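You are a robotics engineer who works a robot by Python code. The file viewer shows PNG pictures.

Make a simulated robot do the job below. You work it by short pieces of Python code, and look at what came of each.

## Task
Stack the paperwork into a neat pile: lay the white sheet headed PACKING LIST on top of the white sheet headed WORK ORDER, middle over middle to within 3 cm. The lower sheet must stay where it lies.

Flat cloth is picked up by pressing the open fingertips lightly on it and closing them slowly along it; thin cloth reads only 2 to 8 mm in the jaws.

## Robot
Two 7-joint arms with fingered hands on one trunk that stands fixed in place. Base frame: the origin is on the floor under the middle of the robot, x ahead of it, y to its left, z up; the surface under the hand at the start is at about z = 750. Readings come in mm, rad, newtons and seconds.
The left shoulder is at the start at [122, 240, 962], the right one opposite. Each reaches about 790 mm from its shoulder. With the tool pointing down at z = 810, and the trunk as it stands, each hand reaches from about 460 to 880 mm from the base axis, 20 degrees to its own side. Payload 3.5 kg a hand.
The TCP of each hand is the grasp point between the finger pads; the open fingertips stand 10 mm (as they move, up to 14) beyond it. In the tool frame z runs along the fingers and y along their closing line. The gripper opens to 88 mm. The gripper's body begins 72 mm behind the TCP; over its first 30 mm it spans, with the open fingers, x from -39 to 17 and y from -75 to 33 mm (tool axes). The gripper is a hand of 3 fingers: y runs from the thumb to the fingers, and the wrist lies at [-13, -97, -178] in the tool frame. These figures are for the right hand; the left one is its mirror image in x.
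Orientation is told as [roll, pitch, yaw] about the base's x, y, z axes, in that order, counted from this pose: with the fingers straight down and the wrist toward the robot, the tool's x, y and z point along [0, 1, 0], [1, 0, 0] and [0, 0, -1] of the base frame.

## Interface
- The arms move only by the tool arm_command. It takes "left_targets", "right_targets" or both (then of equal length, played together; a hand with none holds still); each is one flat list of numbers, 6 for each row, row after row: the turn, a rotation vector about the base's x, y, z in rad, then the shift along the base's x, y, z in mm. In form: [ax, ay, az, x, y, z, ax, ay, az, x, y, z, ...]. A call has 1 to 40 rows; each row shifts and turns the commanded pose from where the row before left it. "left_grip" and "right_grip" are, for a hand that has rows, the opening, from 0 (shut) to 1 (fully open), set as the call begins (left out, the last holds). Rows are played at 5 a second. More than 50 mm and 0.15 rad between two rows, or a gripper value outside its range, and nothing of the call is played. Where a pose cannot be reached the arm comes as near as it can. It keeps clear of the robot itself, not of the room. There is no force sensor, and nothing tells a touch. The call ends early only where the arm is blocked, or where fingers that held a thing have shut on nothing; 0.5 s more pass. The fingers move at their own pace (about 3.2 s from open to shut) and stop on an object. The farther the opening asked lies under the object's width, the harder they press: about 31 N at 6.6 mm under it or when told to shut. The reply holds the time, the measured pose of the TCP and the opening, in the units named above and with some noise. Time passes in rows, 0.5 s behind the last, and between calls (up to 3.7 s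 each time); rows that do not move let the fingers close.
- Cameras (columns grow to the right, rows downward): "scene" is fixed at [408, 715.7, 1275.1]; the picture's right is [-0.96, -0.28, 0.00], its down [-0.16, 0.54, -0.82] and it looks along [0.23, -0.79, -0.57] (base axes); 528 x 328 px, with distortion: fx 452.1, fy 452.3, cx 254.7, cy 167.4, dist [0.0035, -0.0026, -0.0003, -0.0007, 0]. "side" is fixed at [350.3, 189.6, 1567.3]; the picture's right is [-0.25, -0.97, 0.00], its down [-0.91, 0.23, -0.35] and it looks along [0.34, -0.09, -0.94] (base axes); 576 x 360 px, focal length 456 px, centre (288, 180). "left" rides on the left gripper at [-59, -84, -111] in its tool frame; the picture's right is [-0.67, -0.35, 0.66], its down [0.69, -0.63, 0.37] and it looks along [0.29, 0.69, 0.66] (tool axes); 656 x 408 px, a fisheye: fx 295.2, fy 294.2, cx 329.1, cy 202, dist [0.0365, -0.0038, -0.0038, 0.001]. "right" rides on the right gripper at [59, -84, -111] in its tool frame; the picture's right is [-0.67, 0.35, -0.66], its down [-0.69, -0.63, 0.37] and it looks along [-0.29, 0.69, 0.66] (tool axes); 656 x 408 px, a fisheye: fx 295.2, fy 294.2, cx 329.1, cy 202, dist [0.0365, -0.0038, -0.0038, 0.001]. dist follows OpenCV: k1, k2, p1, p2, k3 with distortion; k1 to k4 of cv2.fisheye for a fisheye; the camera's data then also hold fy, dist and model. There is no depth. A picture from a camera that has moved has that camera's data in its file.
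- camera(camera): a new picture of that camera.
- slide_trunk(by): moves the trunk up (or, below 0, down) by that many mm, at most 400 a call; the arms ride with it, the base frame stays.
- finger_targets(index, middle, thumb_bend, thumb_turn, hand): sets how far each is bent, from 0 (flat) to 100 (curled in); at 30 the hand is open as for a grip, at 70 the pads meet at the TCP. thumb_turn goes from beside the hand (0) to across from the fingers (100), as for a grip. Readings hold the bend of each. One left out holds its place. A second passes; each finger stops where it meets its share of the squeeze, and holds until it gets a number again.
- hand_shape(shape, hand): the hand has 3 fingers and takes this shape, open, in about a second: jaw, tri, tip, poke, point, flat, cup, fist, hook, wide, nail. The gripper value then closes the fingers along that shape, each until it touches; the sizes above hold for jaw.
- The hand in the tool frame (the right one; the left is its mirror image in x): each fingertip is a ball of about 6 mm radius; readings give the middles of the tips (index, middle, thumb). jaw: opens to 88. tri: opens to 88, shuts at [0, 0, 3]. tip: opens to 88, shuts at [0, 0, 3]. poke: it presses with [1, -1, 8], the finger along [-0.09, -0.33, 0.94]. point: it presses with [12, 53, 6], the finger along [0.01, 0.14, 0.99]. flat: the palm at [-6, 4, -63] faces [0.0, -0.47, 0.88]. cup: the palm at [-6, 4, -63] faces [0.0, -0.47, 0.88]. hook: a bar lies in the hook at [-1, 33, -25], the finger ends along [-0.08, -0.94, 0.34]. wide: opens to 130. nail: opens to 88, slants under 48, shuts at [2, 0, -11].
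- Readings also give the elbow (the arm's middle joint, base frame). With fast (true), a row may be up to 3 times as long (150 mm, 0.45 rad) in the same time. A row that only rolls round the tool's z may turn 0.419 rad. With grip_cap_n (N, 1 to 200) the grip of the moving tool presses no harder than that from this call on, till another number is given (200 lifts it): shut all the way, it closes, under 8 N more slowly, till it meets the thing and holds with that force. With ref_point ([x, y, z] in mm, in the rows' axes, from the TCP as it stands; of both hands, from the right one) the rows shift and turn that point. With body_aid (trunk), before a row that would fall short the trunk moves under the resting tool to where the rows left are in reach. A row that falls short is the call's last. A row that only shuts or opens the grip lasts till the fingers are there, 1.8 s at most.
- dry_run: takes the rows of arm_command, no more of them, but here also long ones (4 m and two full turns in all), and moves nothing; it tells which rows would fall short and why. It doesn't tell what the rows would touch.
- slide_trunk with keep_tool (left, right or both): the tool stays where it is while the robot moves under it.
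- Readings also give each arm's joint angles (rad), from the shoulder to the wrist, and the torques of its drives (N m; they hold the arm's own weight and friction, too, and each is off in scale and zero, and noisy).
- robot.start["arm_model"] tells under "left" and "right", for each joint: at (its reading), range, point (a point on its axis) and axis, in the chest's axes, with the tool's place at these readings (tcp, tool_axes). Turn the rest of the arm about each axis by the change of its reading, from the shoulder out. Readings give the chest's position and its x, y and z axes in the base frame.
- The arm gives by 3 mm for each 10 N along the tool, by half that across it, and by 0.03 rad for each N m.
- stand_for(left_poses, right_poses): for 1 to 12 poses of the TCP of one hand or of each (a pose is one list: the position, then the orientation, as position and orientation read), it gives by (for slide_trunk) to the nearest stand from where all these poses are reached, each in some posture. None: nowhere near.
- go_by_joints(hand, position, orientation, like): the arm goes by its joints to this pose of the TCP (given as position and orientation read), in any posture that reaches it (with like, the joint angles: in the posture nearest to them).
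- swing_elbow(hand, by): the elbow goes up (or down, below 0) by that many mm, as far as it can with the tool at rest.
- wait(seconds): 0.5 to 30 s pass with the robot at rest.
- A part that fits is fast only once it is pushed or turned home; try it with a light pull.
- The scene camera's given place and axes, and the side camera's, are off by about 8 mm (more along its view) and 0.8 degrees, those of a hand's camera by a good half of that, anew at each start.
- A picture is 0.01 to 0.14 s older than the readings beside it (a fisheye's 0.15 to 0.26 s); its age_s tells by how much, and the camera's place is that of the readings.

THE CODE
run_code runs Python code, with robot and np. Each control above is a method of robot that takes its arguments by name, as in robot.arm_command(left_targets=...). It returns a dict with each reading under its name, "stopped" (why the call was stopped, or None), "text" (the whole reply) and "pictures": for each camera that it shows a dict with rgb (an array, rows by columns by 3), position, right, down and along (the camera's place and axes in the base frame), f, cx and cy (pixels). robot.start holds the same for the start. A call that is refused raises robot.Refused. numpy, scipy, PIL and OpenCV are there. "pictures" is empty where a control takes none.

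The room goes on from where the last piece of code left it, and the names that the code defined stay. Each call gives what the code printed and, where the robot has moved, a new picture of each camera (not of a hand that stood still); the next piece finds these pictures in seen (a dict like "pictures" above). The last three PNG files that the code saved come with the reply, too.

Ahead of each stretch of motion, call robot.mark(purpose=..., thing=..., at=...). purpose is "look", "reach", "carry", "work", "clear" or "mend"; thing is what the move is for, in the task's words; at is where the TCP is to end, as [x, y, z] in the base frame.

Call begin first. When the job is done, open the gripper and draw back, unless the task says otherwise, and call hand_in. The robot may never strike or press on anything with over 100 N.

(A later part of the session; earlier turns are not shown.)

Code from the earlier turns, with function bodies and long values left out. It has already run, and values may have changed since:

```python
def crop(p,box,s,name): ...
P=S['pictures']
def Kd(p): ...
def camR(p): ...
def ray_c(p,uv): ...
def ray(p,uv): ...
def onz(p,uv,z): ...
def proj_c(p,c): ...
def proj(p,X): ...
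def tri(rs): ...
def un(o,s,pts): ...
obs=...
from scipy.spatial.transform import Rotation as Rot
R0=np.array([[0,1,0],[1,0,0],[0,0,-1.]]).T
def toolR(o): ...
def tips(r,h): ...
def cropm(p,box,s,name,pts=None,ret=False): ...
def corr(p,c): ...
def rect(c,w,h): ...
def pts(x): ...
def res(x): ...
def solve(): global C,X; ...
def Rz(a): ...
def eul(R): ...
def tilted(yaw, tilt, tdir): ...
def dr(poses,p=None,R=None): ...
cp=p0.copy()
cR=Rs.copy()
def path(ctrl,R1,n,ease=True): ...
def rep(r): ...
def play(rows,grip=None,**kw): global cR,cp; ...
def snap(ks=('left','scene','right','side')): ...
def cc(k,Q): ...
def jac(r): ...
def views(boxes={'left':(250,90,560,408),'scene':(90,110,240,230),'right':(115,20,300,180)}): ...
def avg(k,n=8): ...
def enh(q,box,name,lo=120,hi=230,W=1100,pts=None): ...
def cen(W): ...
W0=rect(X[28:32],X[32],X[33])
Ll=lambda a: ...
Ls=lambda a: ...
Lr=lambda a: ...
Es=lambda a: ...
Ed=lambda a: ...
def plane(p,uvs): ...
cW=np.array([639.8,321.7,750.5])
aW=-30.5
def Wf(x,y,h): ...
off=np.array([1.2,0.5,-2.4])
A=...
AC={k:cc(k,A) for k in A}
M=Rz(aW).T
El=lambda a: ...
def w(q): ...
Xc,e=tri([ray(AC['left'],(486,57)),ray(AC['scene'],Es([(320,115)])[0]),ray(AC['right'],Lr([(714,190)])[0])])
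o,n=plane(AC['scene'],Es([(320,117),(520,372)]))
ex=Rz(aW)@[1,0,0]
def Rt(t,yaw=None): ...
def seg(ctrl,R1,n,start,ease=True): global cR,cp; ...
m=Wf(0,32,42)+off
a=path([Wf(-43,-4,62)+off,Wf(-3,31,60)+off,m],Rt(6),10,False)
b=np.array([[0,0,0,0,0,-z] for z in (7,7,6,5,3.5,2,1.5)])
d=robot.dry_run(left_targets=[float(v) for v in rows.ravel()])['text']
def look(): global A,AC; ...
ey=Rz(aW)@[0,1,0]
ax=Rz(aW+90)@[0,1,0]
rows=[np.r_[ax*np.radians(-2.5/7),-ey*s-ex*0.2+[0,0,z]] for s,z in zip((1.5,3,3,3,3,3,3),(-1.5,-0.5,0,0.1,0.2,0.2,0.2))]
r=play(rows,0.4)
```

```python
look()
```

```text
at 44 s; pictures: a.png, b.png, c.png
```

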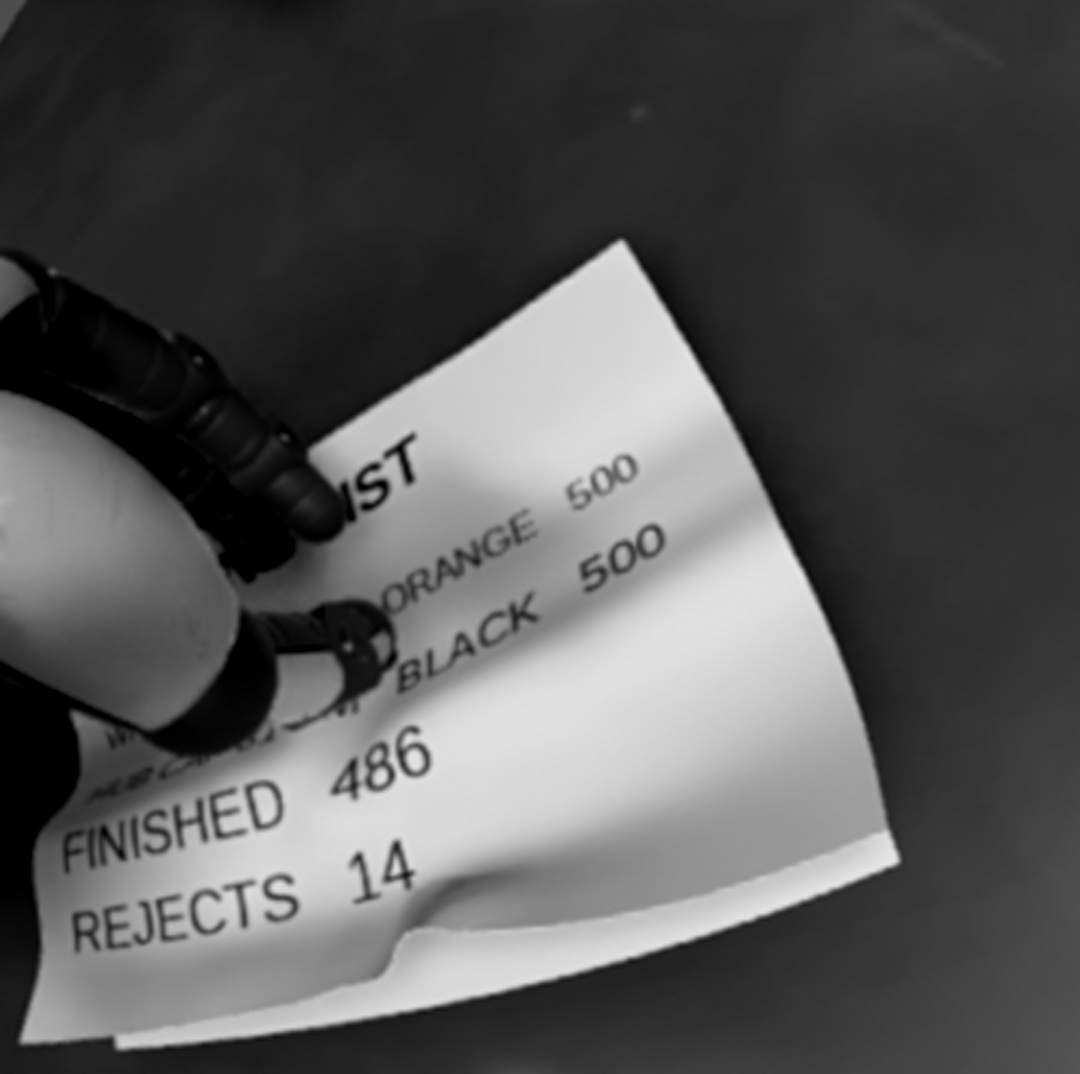

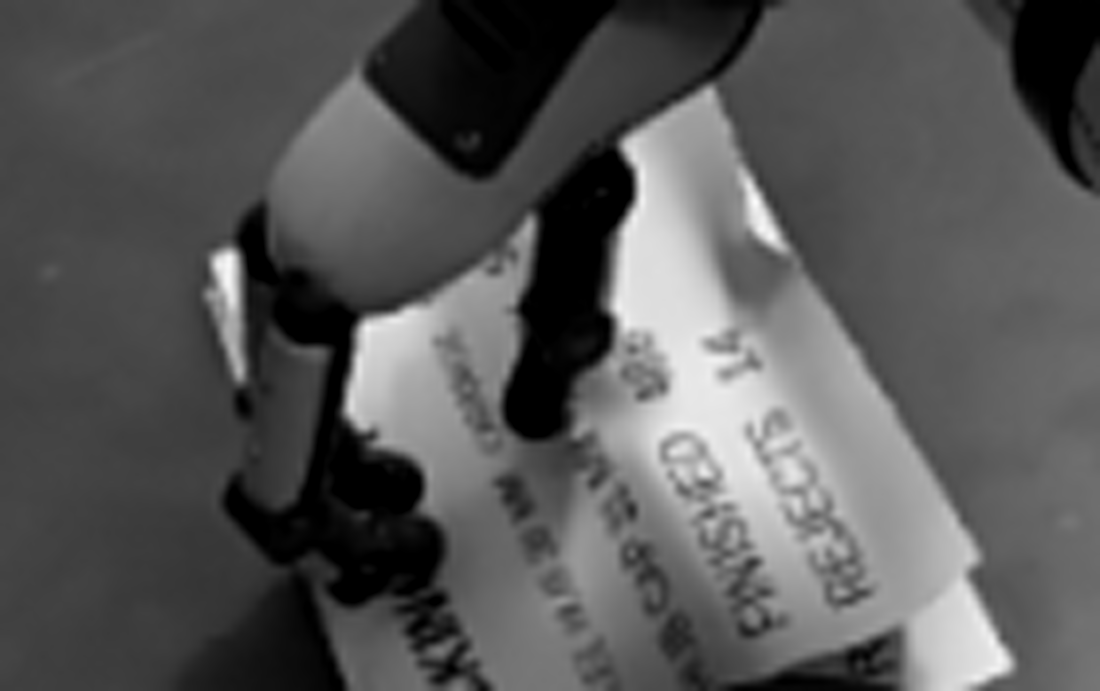

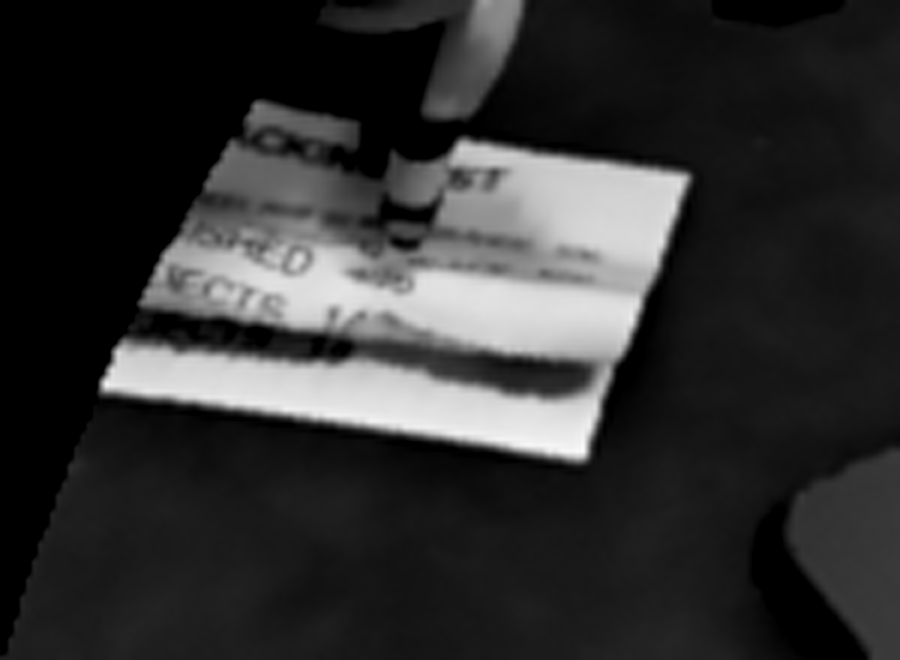

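```python
El=lambda a:un((230,50),3,a)
def poseWO(BR,BL):
    u=(BR-BL)/np.linalg.norm(BR-BL);v=np.array([-u[1],u[0],0]);return (BR+BL)/2+v*52.6,np.degrees(np.arctan2(u[1],u[0])),np.linalg.norm(BR-BL)
BR,BL=[onz(AC['left'],u,750.5) for u in El([(902,862),(114,1050)])];print(BR,BL,poseWO(BR,BL))
print(onz(AC['scene'],Es([(1018,668)])[0],750.5),onz(AC['right'],Lr([(588,464)])[0],750.5))
c2,a2,_=poseWO(BR,BL)
def t3(a,b,c):
    return tri([ray(AC[k],L([u])[0]) for k,L,u in (('left',El,a),('scene',Es,b),('right',Lr,c)) if u])
for n,a,b,c in (('TR',(622,237),(208,251),(693,175)),('BR',(888,830),None,(622,360)),('BL',(19,1044),(982,560),None),('kink',(405,930),(790,255),(365,312)),('4',(348,782),(652,385),(360,274)),('F',(72,850),(765,622),None)):
    q,e=t3(a,b,c);print(n,Rz(a2).T@(q-c2),np.array(e))
print(r['text'])
```

```text
[642.5 239.1 750.5] [541.  346.6 750.5] (array([630. , 329. , 750.5]), np.float64(-46.62247339598098), np.float64(147.9305413459733))
[540.1 344.6 750.5] [642.4 235.7 750.5]
TR [77.7 48.7  6.6] [1.2 0.4 1.1]
BR [ 77.3 -47.4  27.9] [2.1 2.1]
BL [-68.7 -49.8  26.4] [0.7 0.7]
kink [ 14.3 -43.5  23.2] [3.1 3.9 1.1]
4 [  4.7 -16.3  11. ] [0.7 0.4 0.8]
F [-57.2 -13.9  17.4] [0.9 0.9]
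time: 43.2
left_position: [645.7, 334.0, 761.5]
left_orientation: [-0.002, 0.058, 1.04]
left_finger_gap: 26.9
left_shape: jaw
left_bend: [61.0, 56.0, 64.0, 100.0]
left_fingertips: [[-4.0, 17.1, 2.1], [9.4, 21.8, 2.1], [-0.7, -7.5, -0.2]]
left_joint angles: [1.36, 1.119, -0.822, 1.628, 1.613, -2.244, 2.505]
left_joint torques: [10.52, 7.42, 4.8, 0.68, 0.26, 0.23, -0.05]
left_elbow: [362.3, 438.4, 919.3]
right_position: [523.8, -66.5, 990.8]
right_orientation: [-0.003, 0.003, 0.001]
right_finger_gap: 87.7
right_shape: jaw
right_bend: [30.0, 30.0, 30.0, 97.0]
right_fingertips: [[4.8, 48.5, 2.8], [-8.6, 49.9, 2.8], [-0.4, -50.2, 0.9]]
right_joint angles: [2.33, 1.066, -1.255, 2.004, 2.131, -1.976, 2.103]
right_joint torques: [12.1, 2.12, 4.64, -2.41, -0.31, -0.09, 0.1]
right_elbow: [377.5, -360.5, 1126.8]
left joints allow a turn about the tool's z of: [2.967, -0.349]
trunk travel left (down, up): [-73.0, 382.0]
chest position: [88.1, 1.1, 974.9]
chest axes: [[0.9264, -0.0001, -0.3766], [-0.0001, 1.0, -0.0004], [0.3766, 0.0004, 0.9264]]
at 44 s; pictures: none, as the robot has not moved
```

```python
def pivot(R1,f0,f1,shift,n):
    pf=cp+cR@np.array(f0);rv=Rot.from_matrix(R1@cR.T).as_rotvec();rows=[];p=cp
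    for t in np.linspace(0,1,n+1)[1:]:
        q=pf+np.array(shift)*t-Rot.from_rotvec(rv*t).as_matrix()@cR@(np.array(f0)*(1-t)+np.array(f1)*t)
        rows.append(np.r_[rv/n,q-p]);p=q
    return np.array(rows)
rows=pivot(Rt(1.6,65.5),[2.7,19.5,2.1],[2.5,38.5,2.7],[3,4,0.2],7)
d=robot.dry_run(left_targets=[float(v) for v in rows.ravel()])['text'];print(d)
if 'every row' in d:
    r=play(np.vstack([rows,np.zeros(6)]),0.8);print([w(t) for t in tips(r,'left')]);snap();look()
```

```text
every row is in reach
left fingertips at the last pose, as now bent (base frame): [[653.0, 334.0, 756.0], [643.0, 343.0, 757.0], [637.0, 310.0, 759.0]]
t 45.5 stop None cmd [642.97 319.72 757.49] pos [642.2, 319.5, 761.6] [0.001, 0.02, 1.145] gap 70.2 [38.0, 39.0, 37.0, 98.0]
  tips [[-4.9, 41.1, 3.1], [9.0, 40.5, 2.5], [-0.6, -42.0, 3.3]] z [757.67 758.3  759.14] tq [11.58, 7.15, 4.84, 0.57, 0.11, 0.21, 0.01]
[array([ 3.7, 40.6,  7.2]), array([-10.1,  38.6,   7.8]), array([  8.2, -42.4,   8.6])]
at 46 s; pictures: scene, left, side, a.png, b.png, c.png
```

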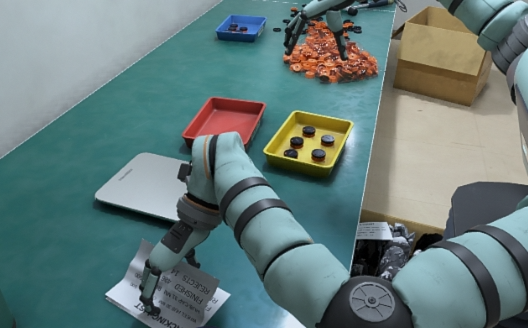

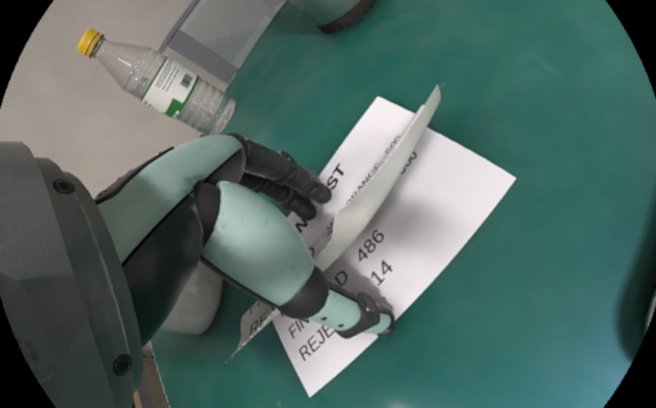

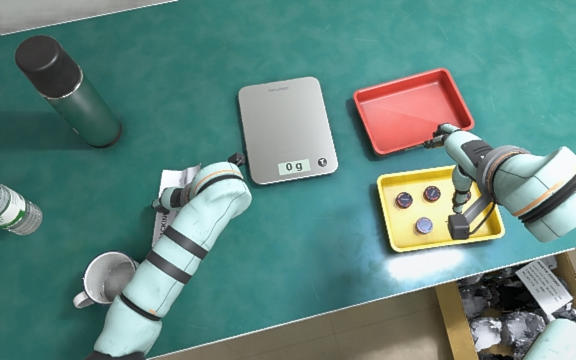

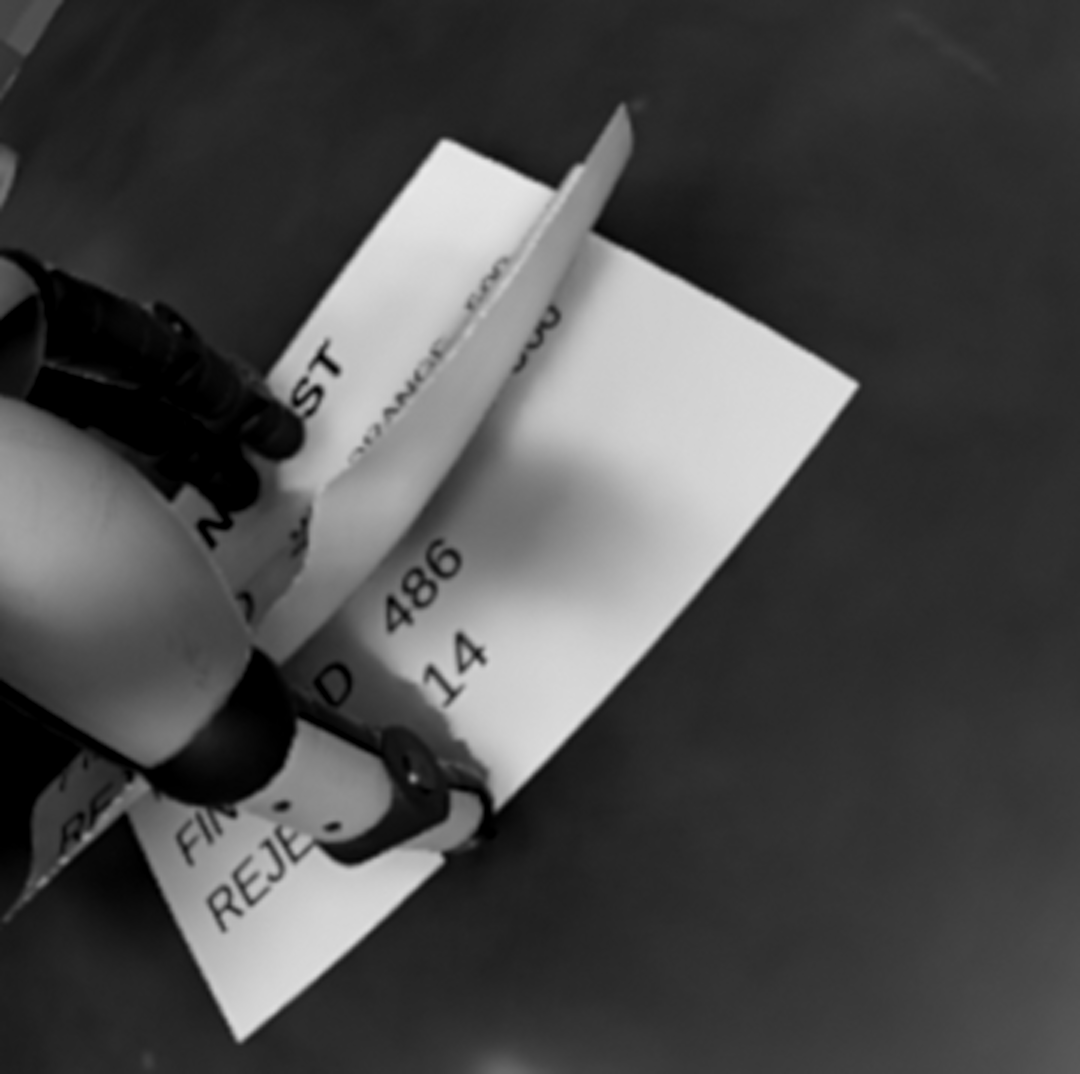

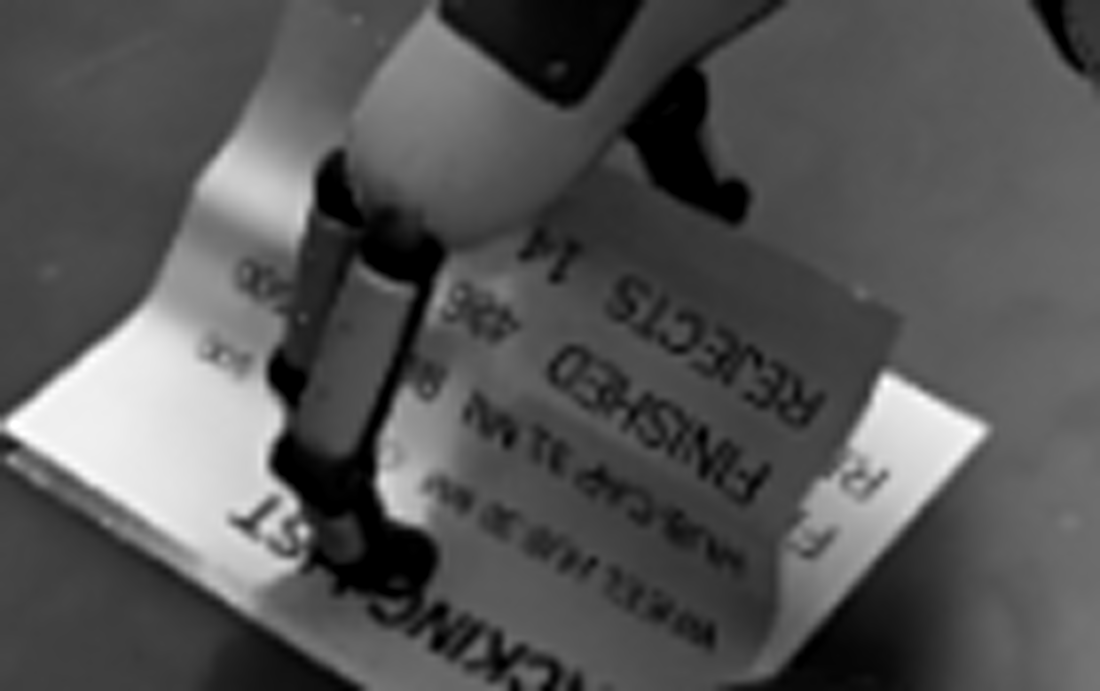

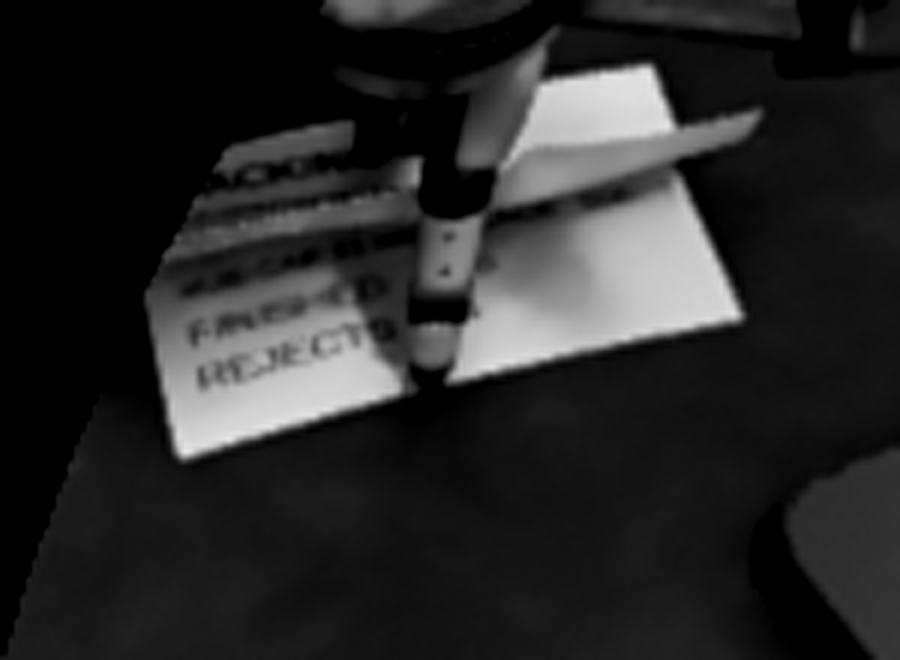

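```python
BR,BL=[onz(AC['left'],u,750.5) for u in El([(861,384),(239,1045)])];print(BR,BL,poseWO(BR,BL))
print(onz(AC['scene'],Es([(992,428)])[0],750.5),poseWO(*[onz(AC['right'],u,750.5) for u in Lr([(746,319),(180,463)])]))
c2,a2,_=poseWO(BR,BL)
for n,a,b,c in (('TR',(443,138),(0,425),(654,62)),('BR',(624,102),(292,-3),(764,108)),('BL',(0,924),(906,318),None)):
    q,e=t3(a,b,c);print(n,Rz(a2).T@(q-c2),np.array(e))
e2=Rz(a2)@[1,0,0]
for xx,us in ((77,[(0,425),(70,365),(145,300),(170,245),(195,185),(235,130),(265,75),(292,0)]),(-71,[(745,680),(772,650),(778,590),(780,535),(830,455),(870,390),(906,318)])):
    for u in Es(us):
        a,d=ray(AC['scene'],u);print(Rz(a2).T@(a+d*((c2+e2*xx-a)@e2)/(d@e2)-c2))
print([Rz(a2).T@(t-c2) for t in tips(r,'left')])
cropm(AC['scene'],(95,225,245,328),7,'a.png');cropm(AC['left'],(270,70,460,290),5,'b.png')
```

```text
[705.2 257.1 750.5] [563.8 297.1 750.5] (array([648.8, 327.7, 750.5]), np.float64(-15.781832746135931), np.float64(146.9300118625842))
[561.8 296.4 750.5] (array([647.2, 326.2, 750.5]), np.float64(-15.436979092757959), np.float64(149.02040079712913))
TR [76.2 48.4  5.5] [0.3 0.4 0.6]
BR [ 73.2 -31.7  51.3] [0.2 1.1 0.9]
BL [-69.3 -32.7  44.8] [3.1 3.1]
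[77.  47.7  3.9]
[77.  30.7  3.7]
[77.  11.7  3.7]
[77.   3.6 11.5]
[77.  -4.8 20.5]
[ 77.  -16.4  25.4]
[ 77.  -25.8  32.3]
[ 77.  -35.4  44.5]
[-71.   14.5   0.3]
[-71.    7.    0.1]
[-71.    4.1  13.3]
[-71.    2.4  26.1]
[-71.  -12.2  32. ]
[-71.  -24.2  37.1]
[-71.  -35.3  45. ]
[array([ 6.9, 30.2,  7.2]), array([-6.9, 31.7,  7.8]), array([ -9.8, -51.4,   8.6])]
at 46 s; pictures: a.png, b.png
```

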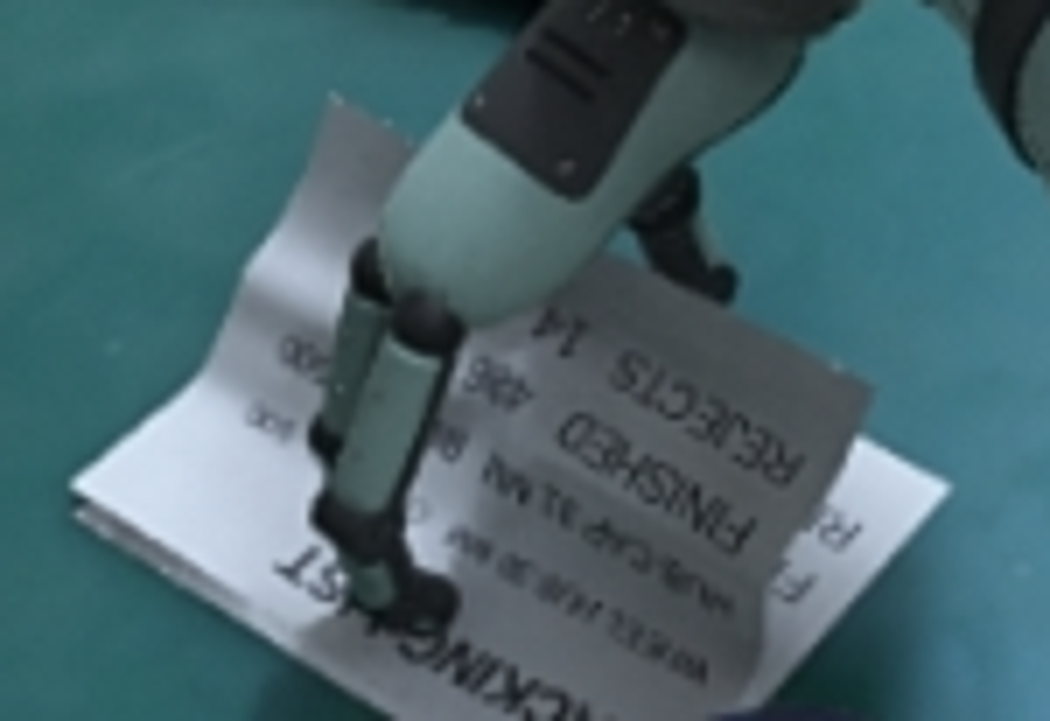

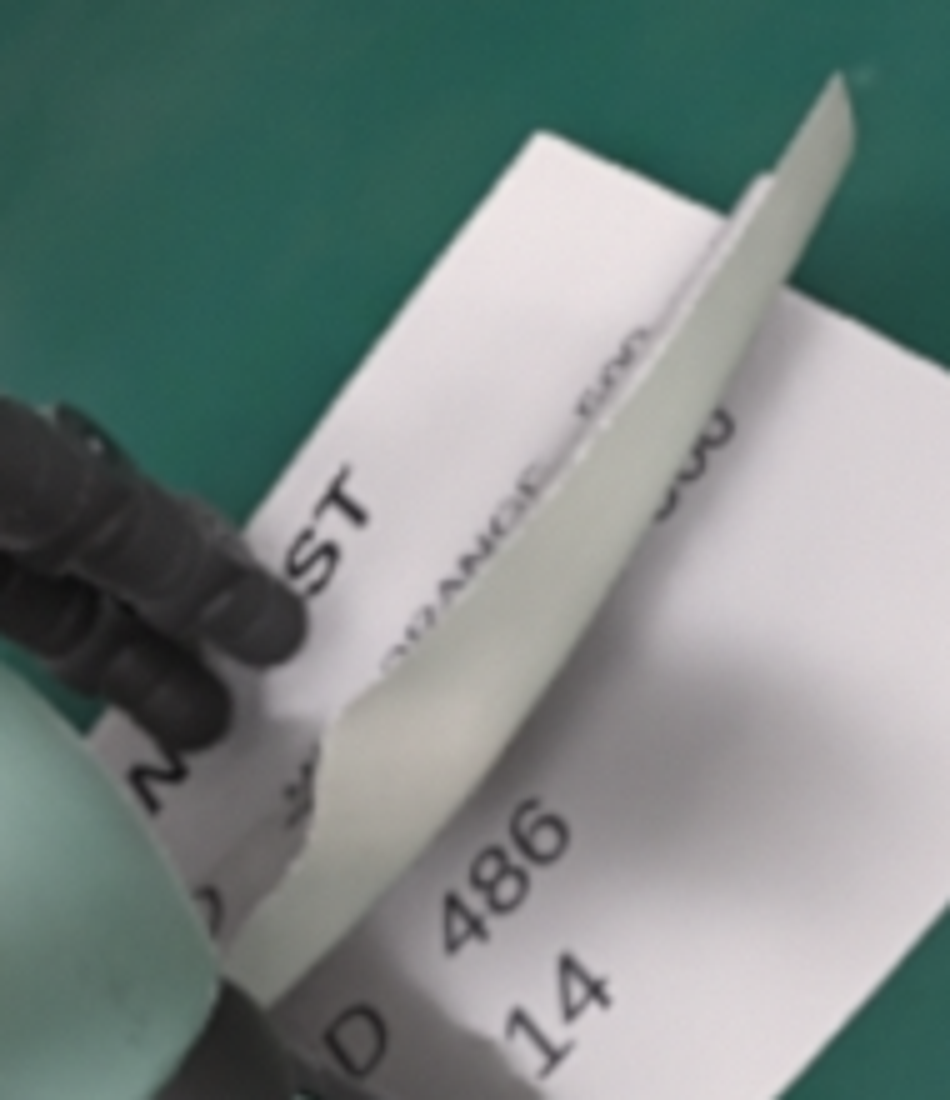

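```python
c2=np.array([648.3,327.2,750.5]);a2=-15.7
c0=np.array([640.0,329.4,750.5]);a0=-33.0
f=cR.T@(c2-cp)
rows=pivot(Rz(a0-a2)@cR,f,f,c0-c2,7)
robot.mark(purpose='mend',thing='white sheet headed WORK ORDER',at=[float(v) for v in (cp+rows[:,3:].sum(0)+[0,0,4]).round()])
d=robot.dry_run(left_targets=[float(v) for v in rows.ravel()])['text'];print(d)
if 'every row' in d:
    r=play(rows);snap();look()
    cropm(AC['left'],(230,50,590,408),3,'a.png',W0)
```

```text
every row is in reach
left fingertips at the last pose, as now bent (base frame): [[663.0, 351.0, 756.0], [652.0, 360.0, 756.0], [604.0, 292.0, 758.0]]
t 47.5 stop None cmd [632.69 323.85 757.49] pos [631.1, 323.1, 761.1] [-0.001, 0.026, 0.846] gap 71.7 [38.0, 37.0, 38.0, 98.0]
  tips [[-4.9, 41.1, 3.1], [8.8, 42.1, 4.3], [-0.6, -42.0, 3.3]] z [756.94 755.7  758.89] tq [10.04, 9.15, 5.18, 0.41, -0.11, 0.1, 0.0]
at 47 s; pictures: scene, left, side, b.png, c.png, a.png
```

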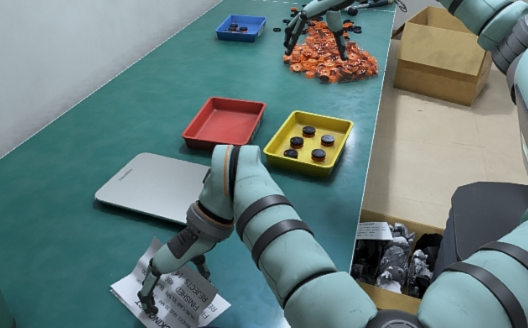

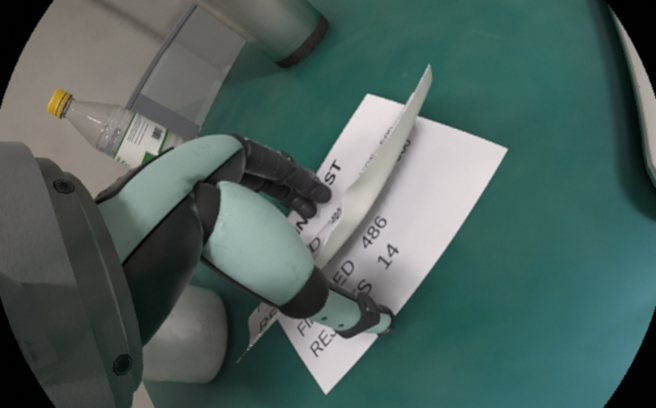

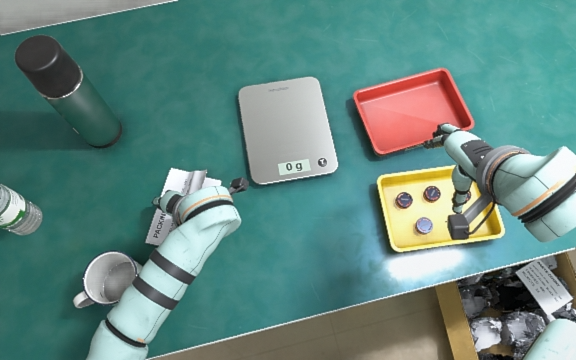

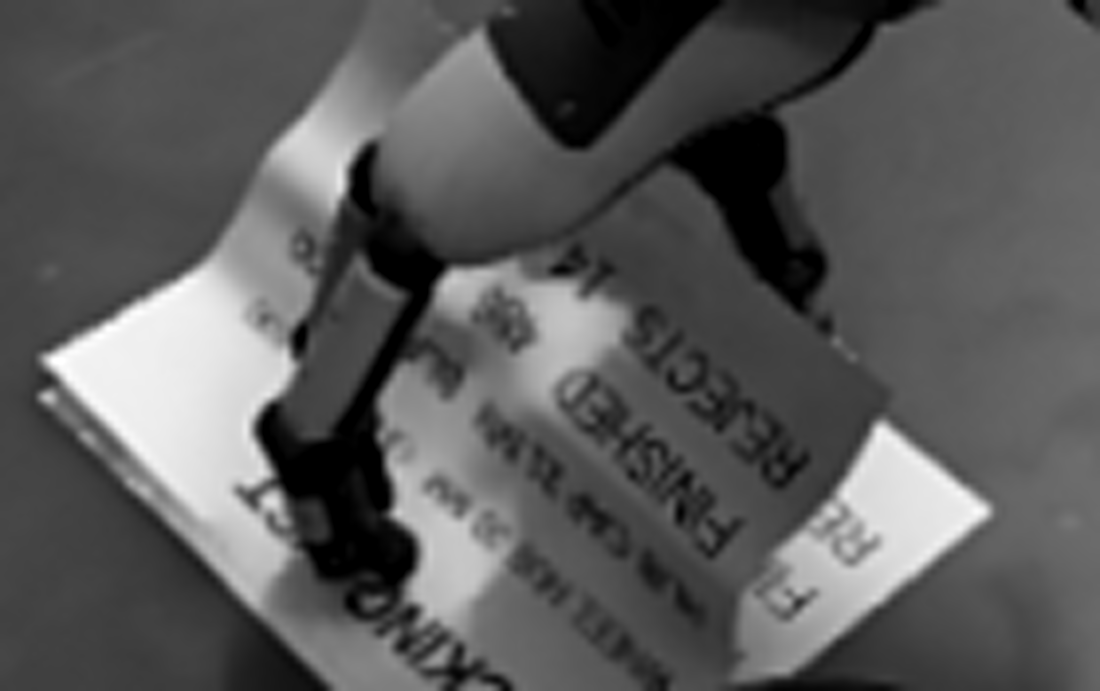

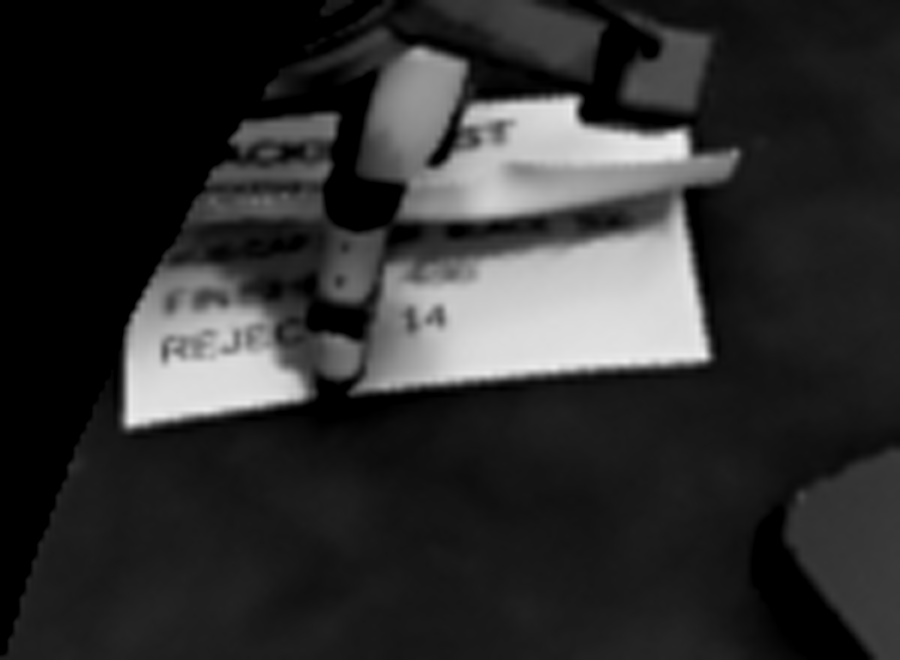

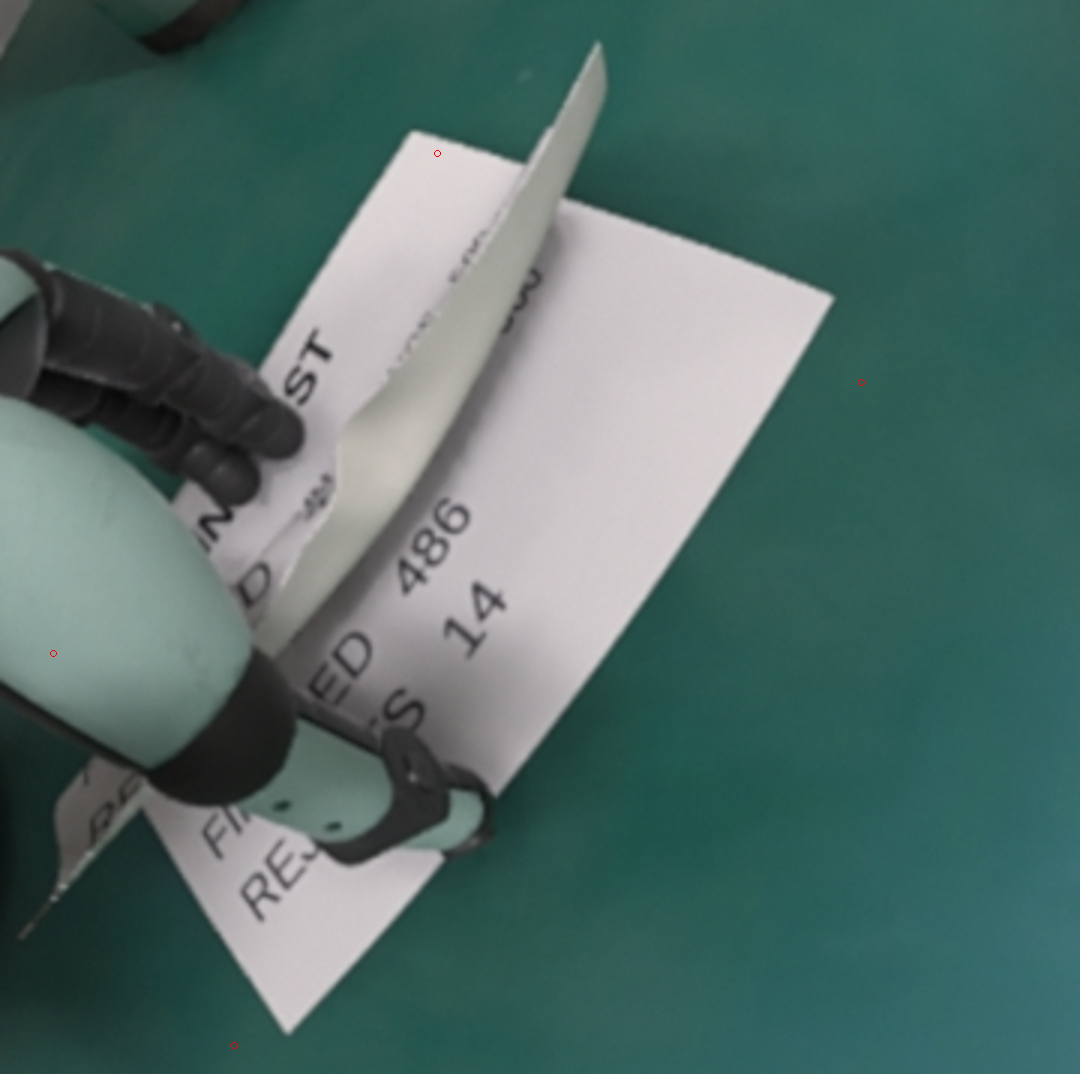

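```python
BR,BL=[onz(AC['left'],u,750.5) for u in El([(836,297),(288,1036)])];pa=poseWO(BR,BL)
pb=poseWO(*[onz(AC['right'],u,750.5) for u in Lr([(713,359),(124,431)])]);print(pa,pb)
c2=(pa[0]+pb[0])/2+[0.3,0.6,0];a2=(pa[1]+pb[1])/2
f=cR.T@(c2-cp)
rows=pivot(Rz(a0-a2)@cR,f,f,c0-c2,3)
r=play(np.vstack([rows,[[0,0,0,0,0,1],[0,0,0,0,0,2.5],[0,0,0,0,0,2]]]))
cW=c0;aW=a0;M=Rz(aW).T;ex=Rz(aW)@[1,0,0];ey=Rz(aW)@[0,1,0]
rows=path([cp-ey*20+[0,0,2],cp-ey*26+[0,0,12],cp-ey*28+[0,0,45]],cR,10,False)
robot.mark(purpose='clear',thing='white sheet headed PACKING LIST',at=[float(v) for v in (cp+rows[:,3:].sum(0)).round()])
r=play(rows,1.0);snap();look()
cropm(AC['left'],(230,50,590,408),3,'a.png',W0)
```

```text
(array([645.7, 329.1, 750.5]), np.float64(-26.710551229827683), np.float64(147.11579927699677)) (array([644.7, 328. , 750.5]), np.float64(-25.78006041297179), np.float64(149.33894710349563))
t 49.2 stop None cmd [626.65 325.64 762.99] pos [626.4, 325.2, 765.1] [0.004, 0.029, 0.725] gap 71.0 [38.0, 38.0, 38.0, 98.0]
  tips [[-4.9, 41.1, 3.1], [9.2, 41.1, 2.9], [-0.6, -42.0, 3.3]] z [760.79 761.05 763.02] tq [11.25, 9.66, 5.99, 0.94, -0.44, -0.18, 0.0]
t 51.8 stop None cmd [611.4  302.16 807.99] pos [609.9, 301.0, 811.2] [0.002, 0.027, 0.725] gap 82.4 [32.0, 30.0, 33.0, 97.0]
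  tips [[-5.1, 47.1, 2.9], [10.1, 49.7, 3.2], [-0.3, -49.9, 0.6]] z [807.02 806.68 811.95] tq [11.54, 8.41, 5.75, 0.31, -0.34, -0.25, -0.04]
at 52 s; pictures: scene, left, side, b.png, c.png, a.png
```

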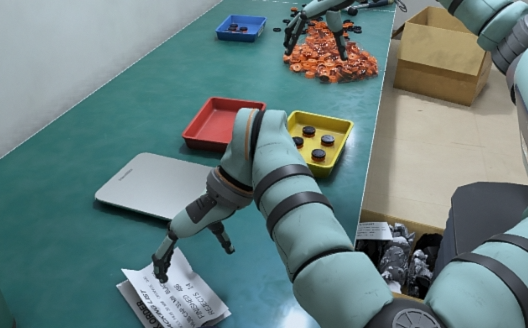

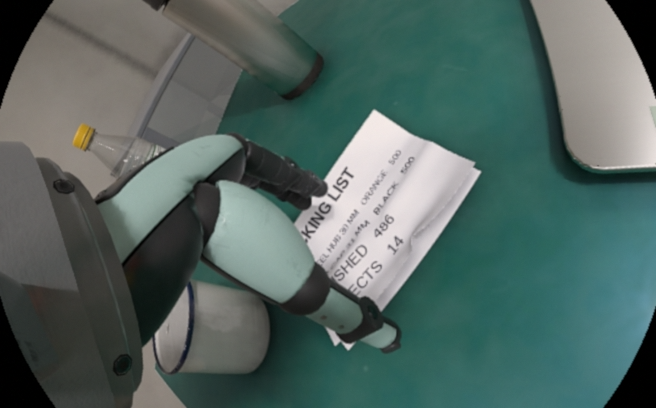

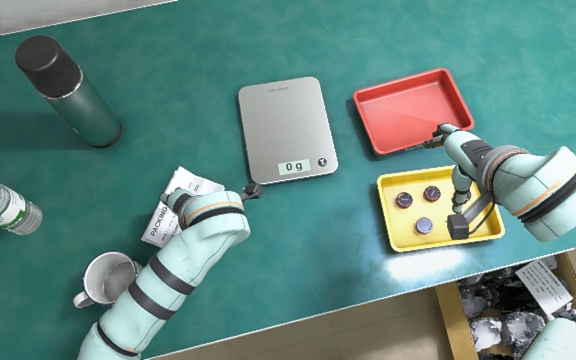

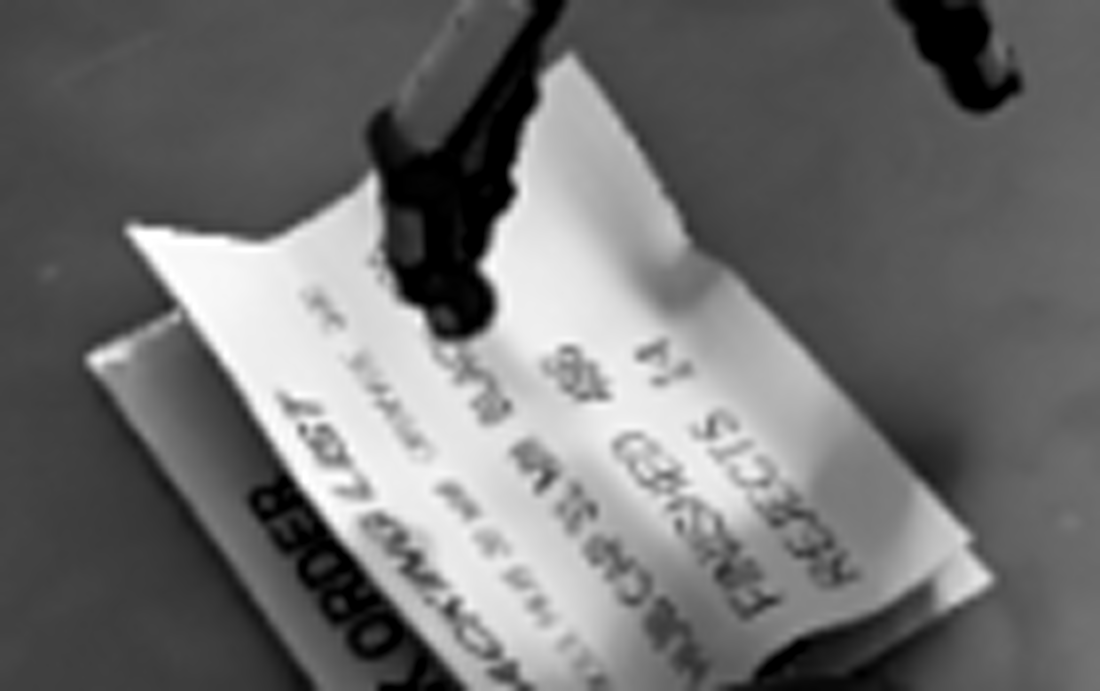

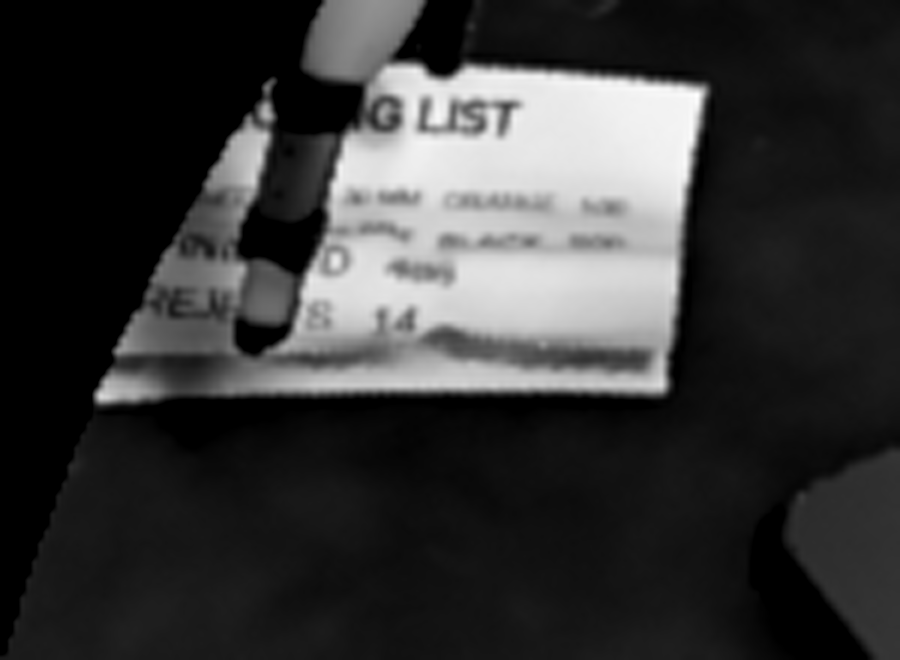

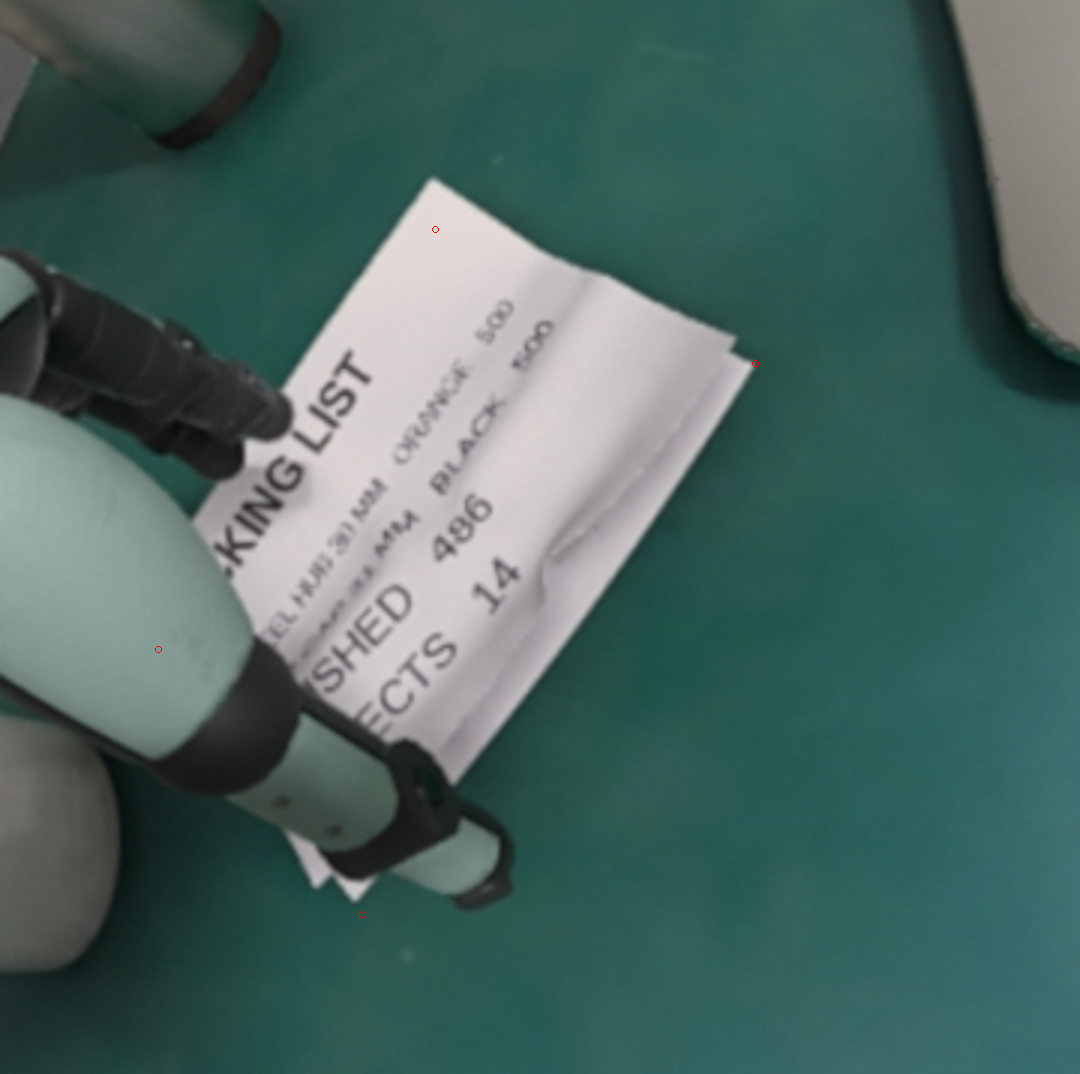

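```python
look()
Ws=np.array([onz(AC['scene'],u,750.5) for u in Es([(83,359),(997,579)])]);print('WO scene',[w(q) for q in Ws],w(Ws.mean(0)))
Ws0=np.array([onz(cc('scene',P),u,750.5) for u in (obs['scene'][10],obs['scene'][12])]);print('WO first',[w(q) for q in Ws0],w(Ws0.mean(0)))
for n,a,b,c in (('TR',(433,176),(124,223),(709,85)),('BR',(737,336),(572,50),None),('BL',(315,889),(975,539),None),('foot',(553,255),(272,243),(690,215)),('ridge',(607,274),(375,172),(686,250)),('4',(445,552),(597,388),(398,268)),('14',(483,600),(683,372),(381,321)),('kink',(552,552),(692,242),(437,327)),('T',(358,366),(292,405),(510,115))):
    q,e=t3(a,b,c);print(n,w(q),np.array(e))
cropm(AC['scene'],(95,225,245,328),7,'a.png');cropm(AC['side'],(125,155,245,275),8,'b.png');enh(A['left'],(290,100,490,360),'c.png',140,235,900)
```

```text
WO scene [array([75.9, 52. ,  0. ]), array([-75. , -50.3,   0. ])] [0.5 0.8 0. ]
WO first [array([73.9, 53. ,  0. ]), array([-74.4, -52.2,   0. ])] [-0.3  0.4  0. ]
TR [79.7 37.8 24.7] [0.4 0.6 0.2]
BR [ 71.8 -55.   17.4] [0.6 0.6]
BL [-73.  -46.3  12.5] [0.8 0.8]
foot [79.3 10.7  0.8] [0.5 0.6 0.9]
ridge [ 77.  -11.7   7.8] [0.9 0.8 1.2]
4 [  2.6 -16.5   6.2] [0.4 0.1 0.5]
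14 [ -1.  -31.5   3.2] [1.3 1.1 0.5]
kink [ 15.2 -45.7  14.8] [2.3 0.8 1.6]
T [27.5 31.8 15.7] [0.7 0.  0.7]
at 52 s; pictures: a.png, b.png, c.png
```

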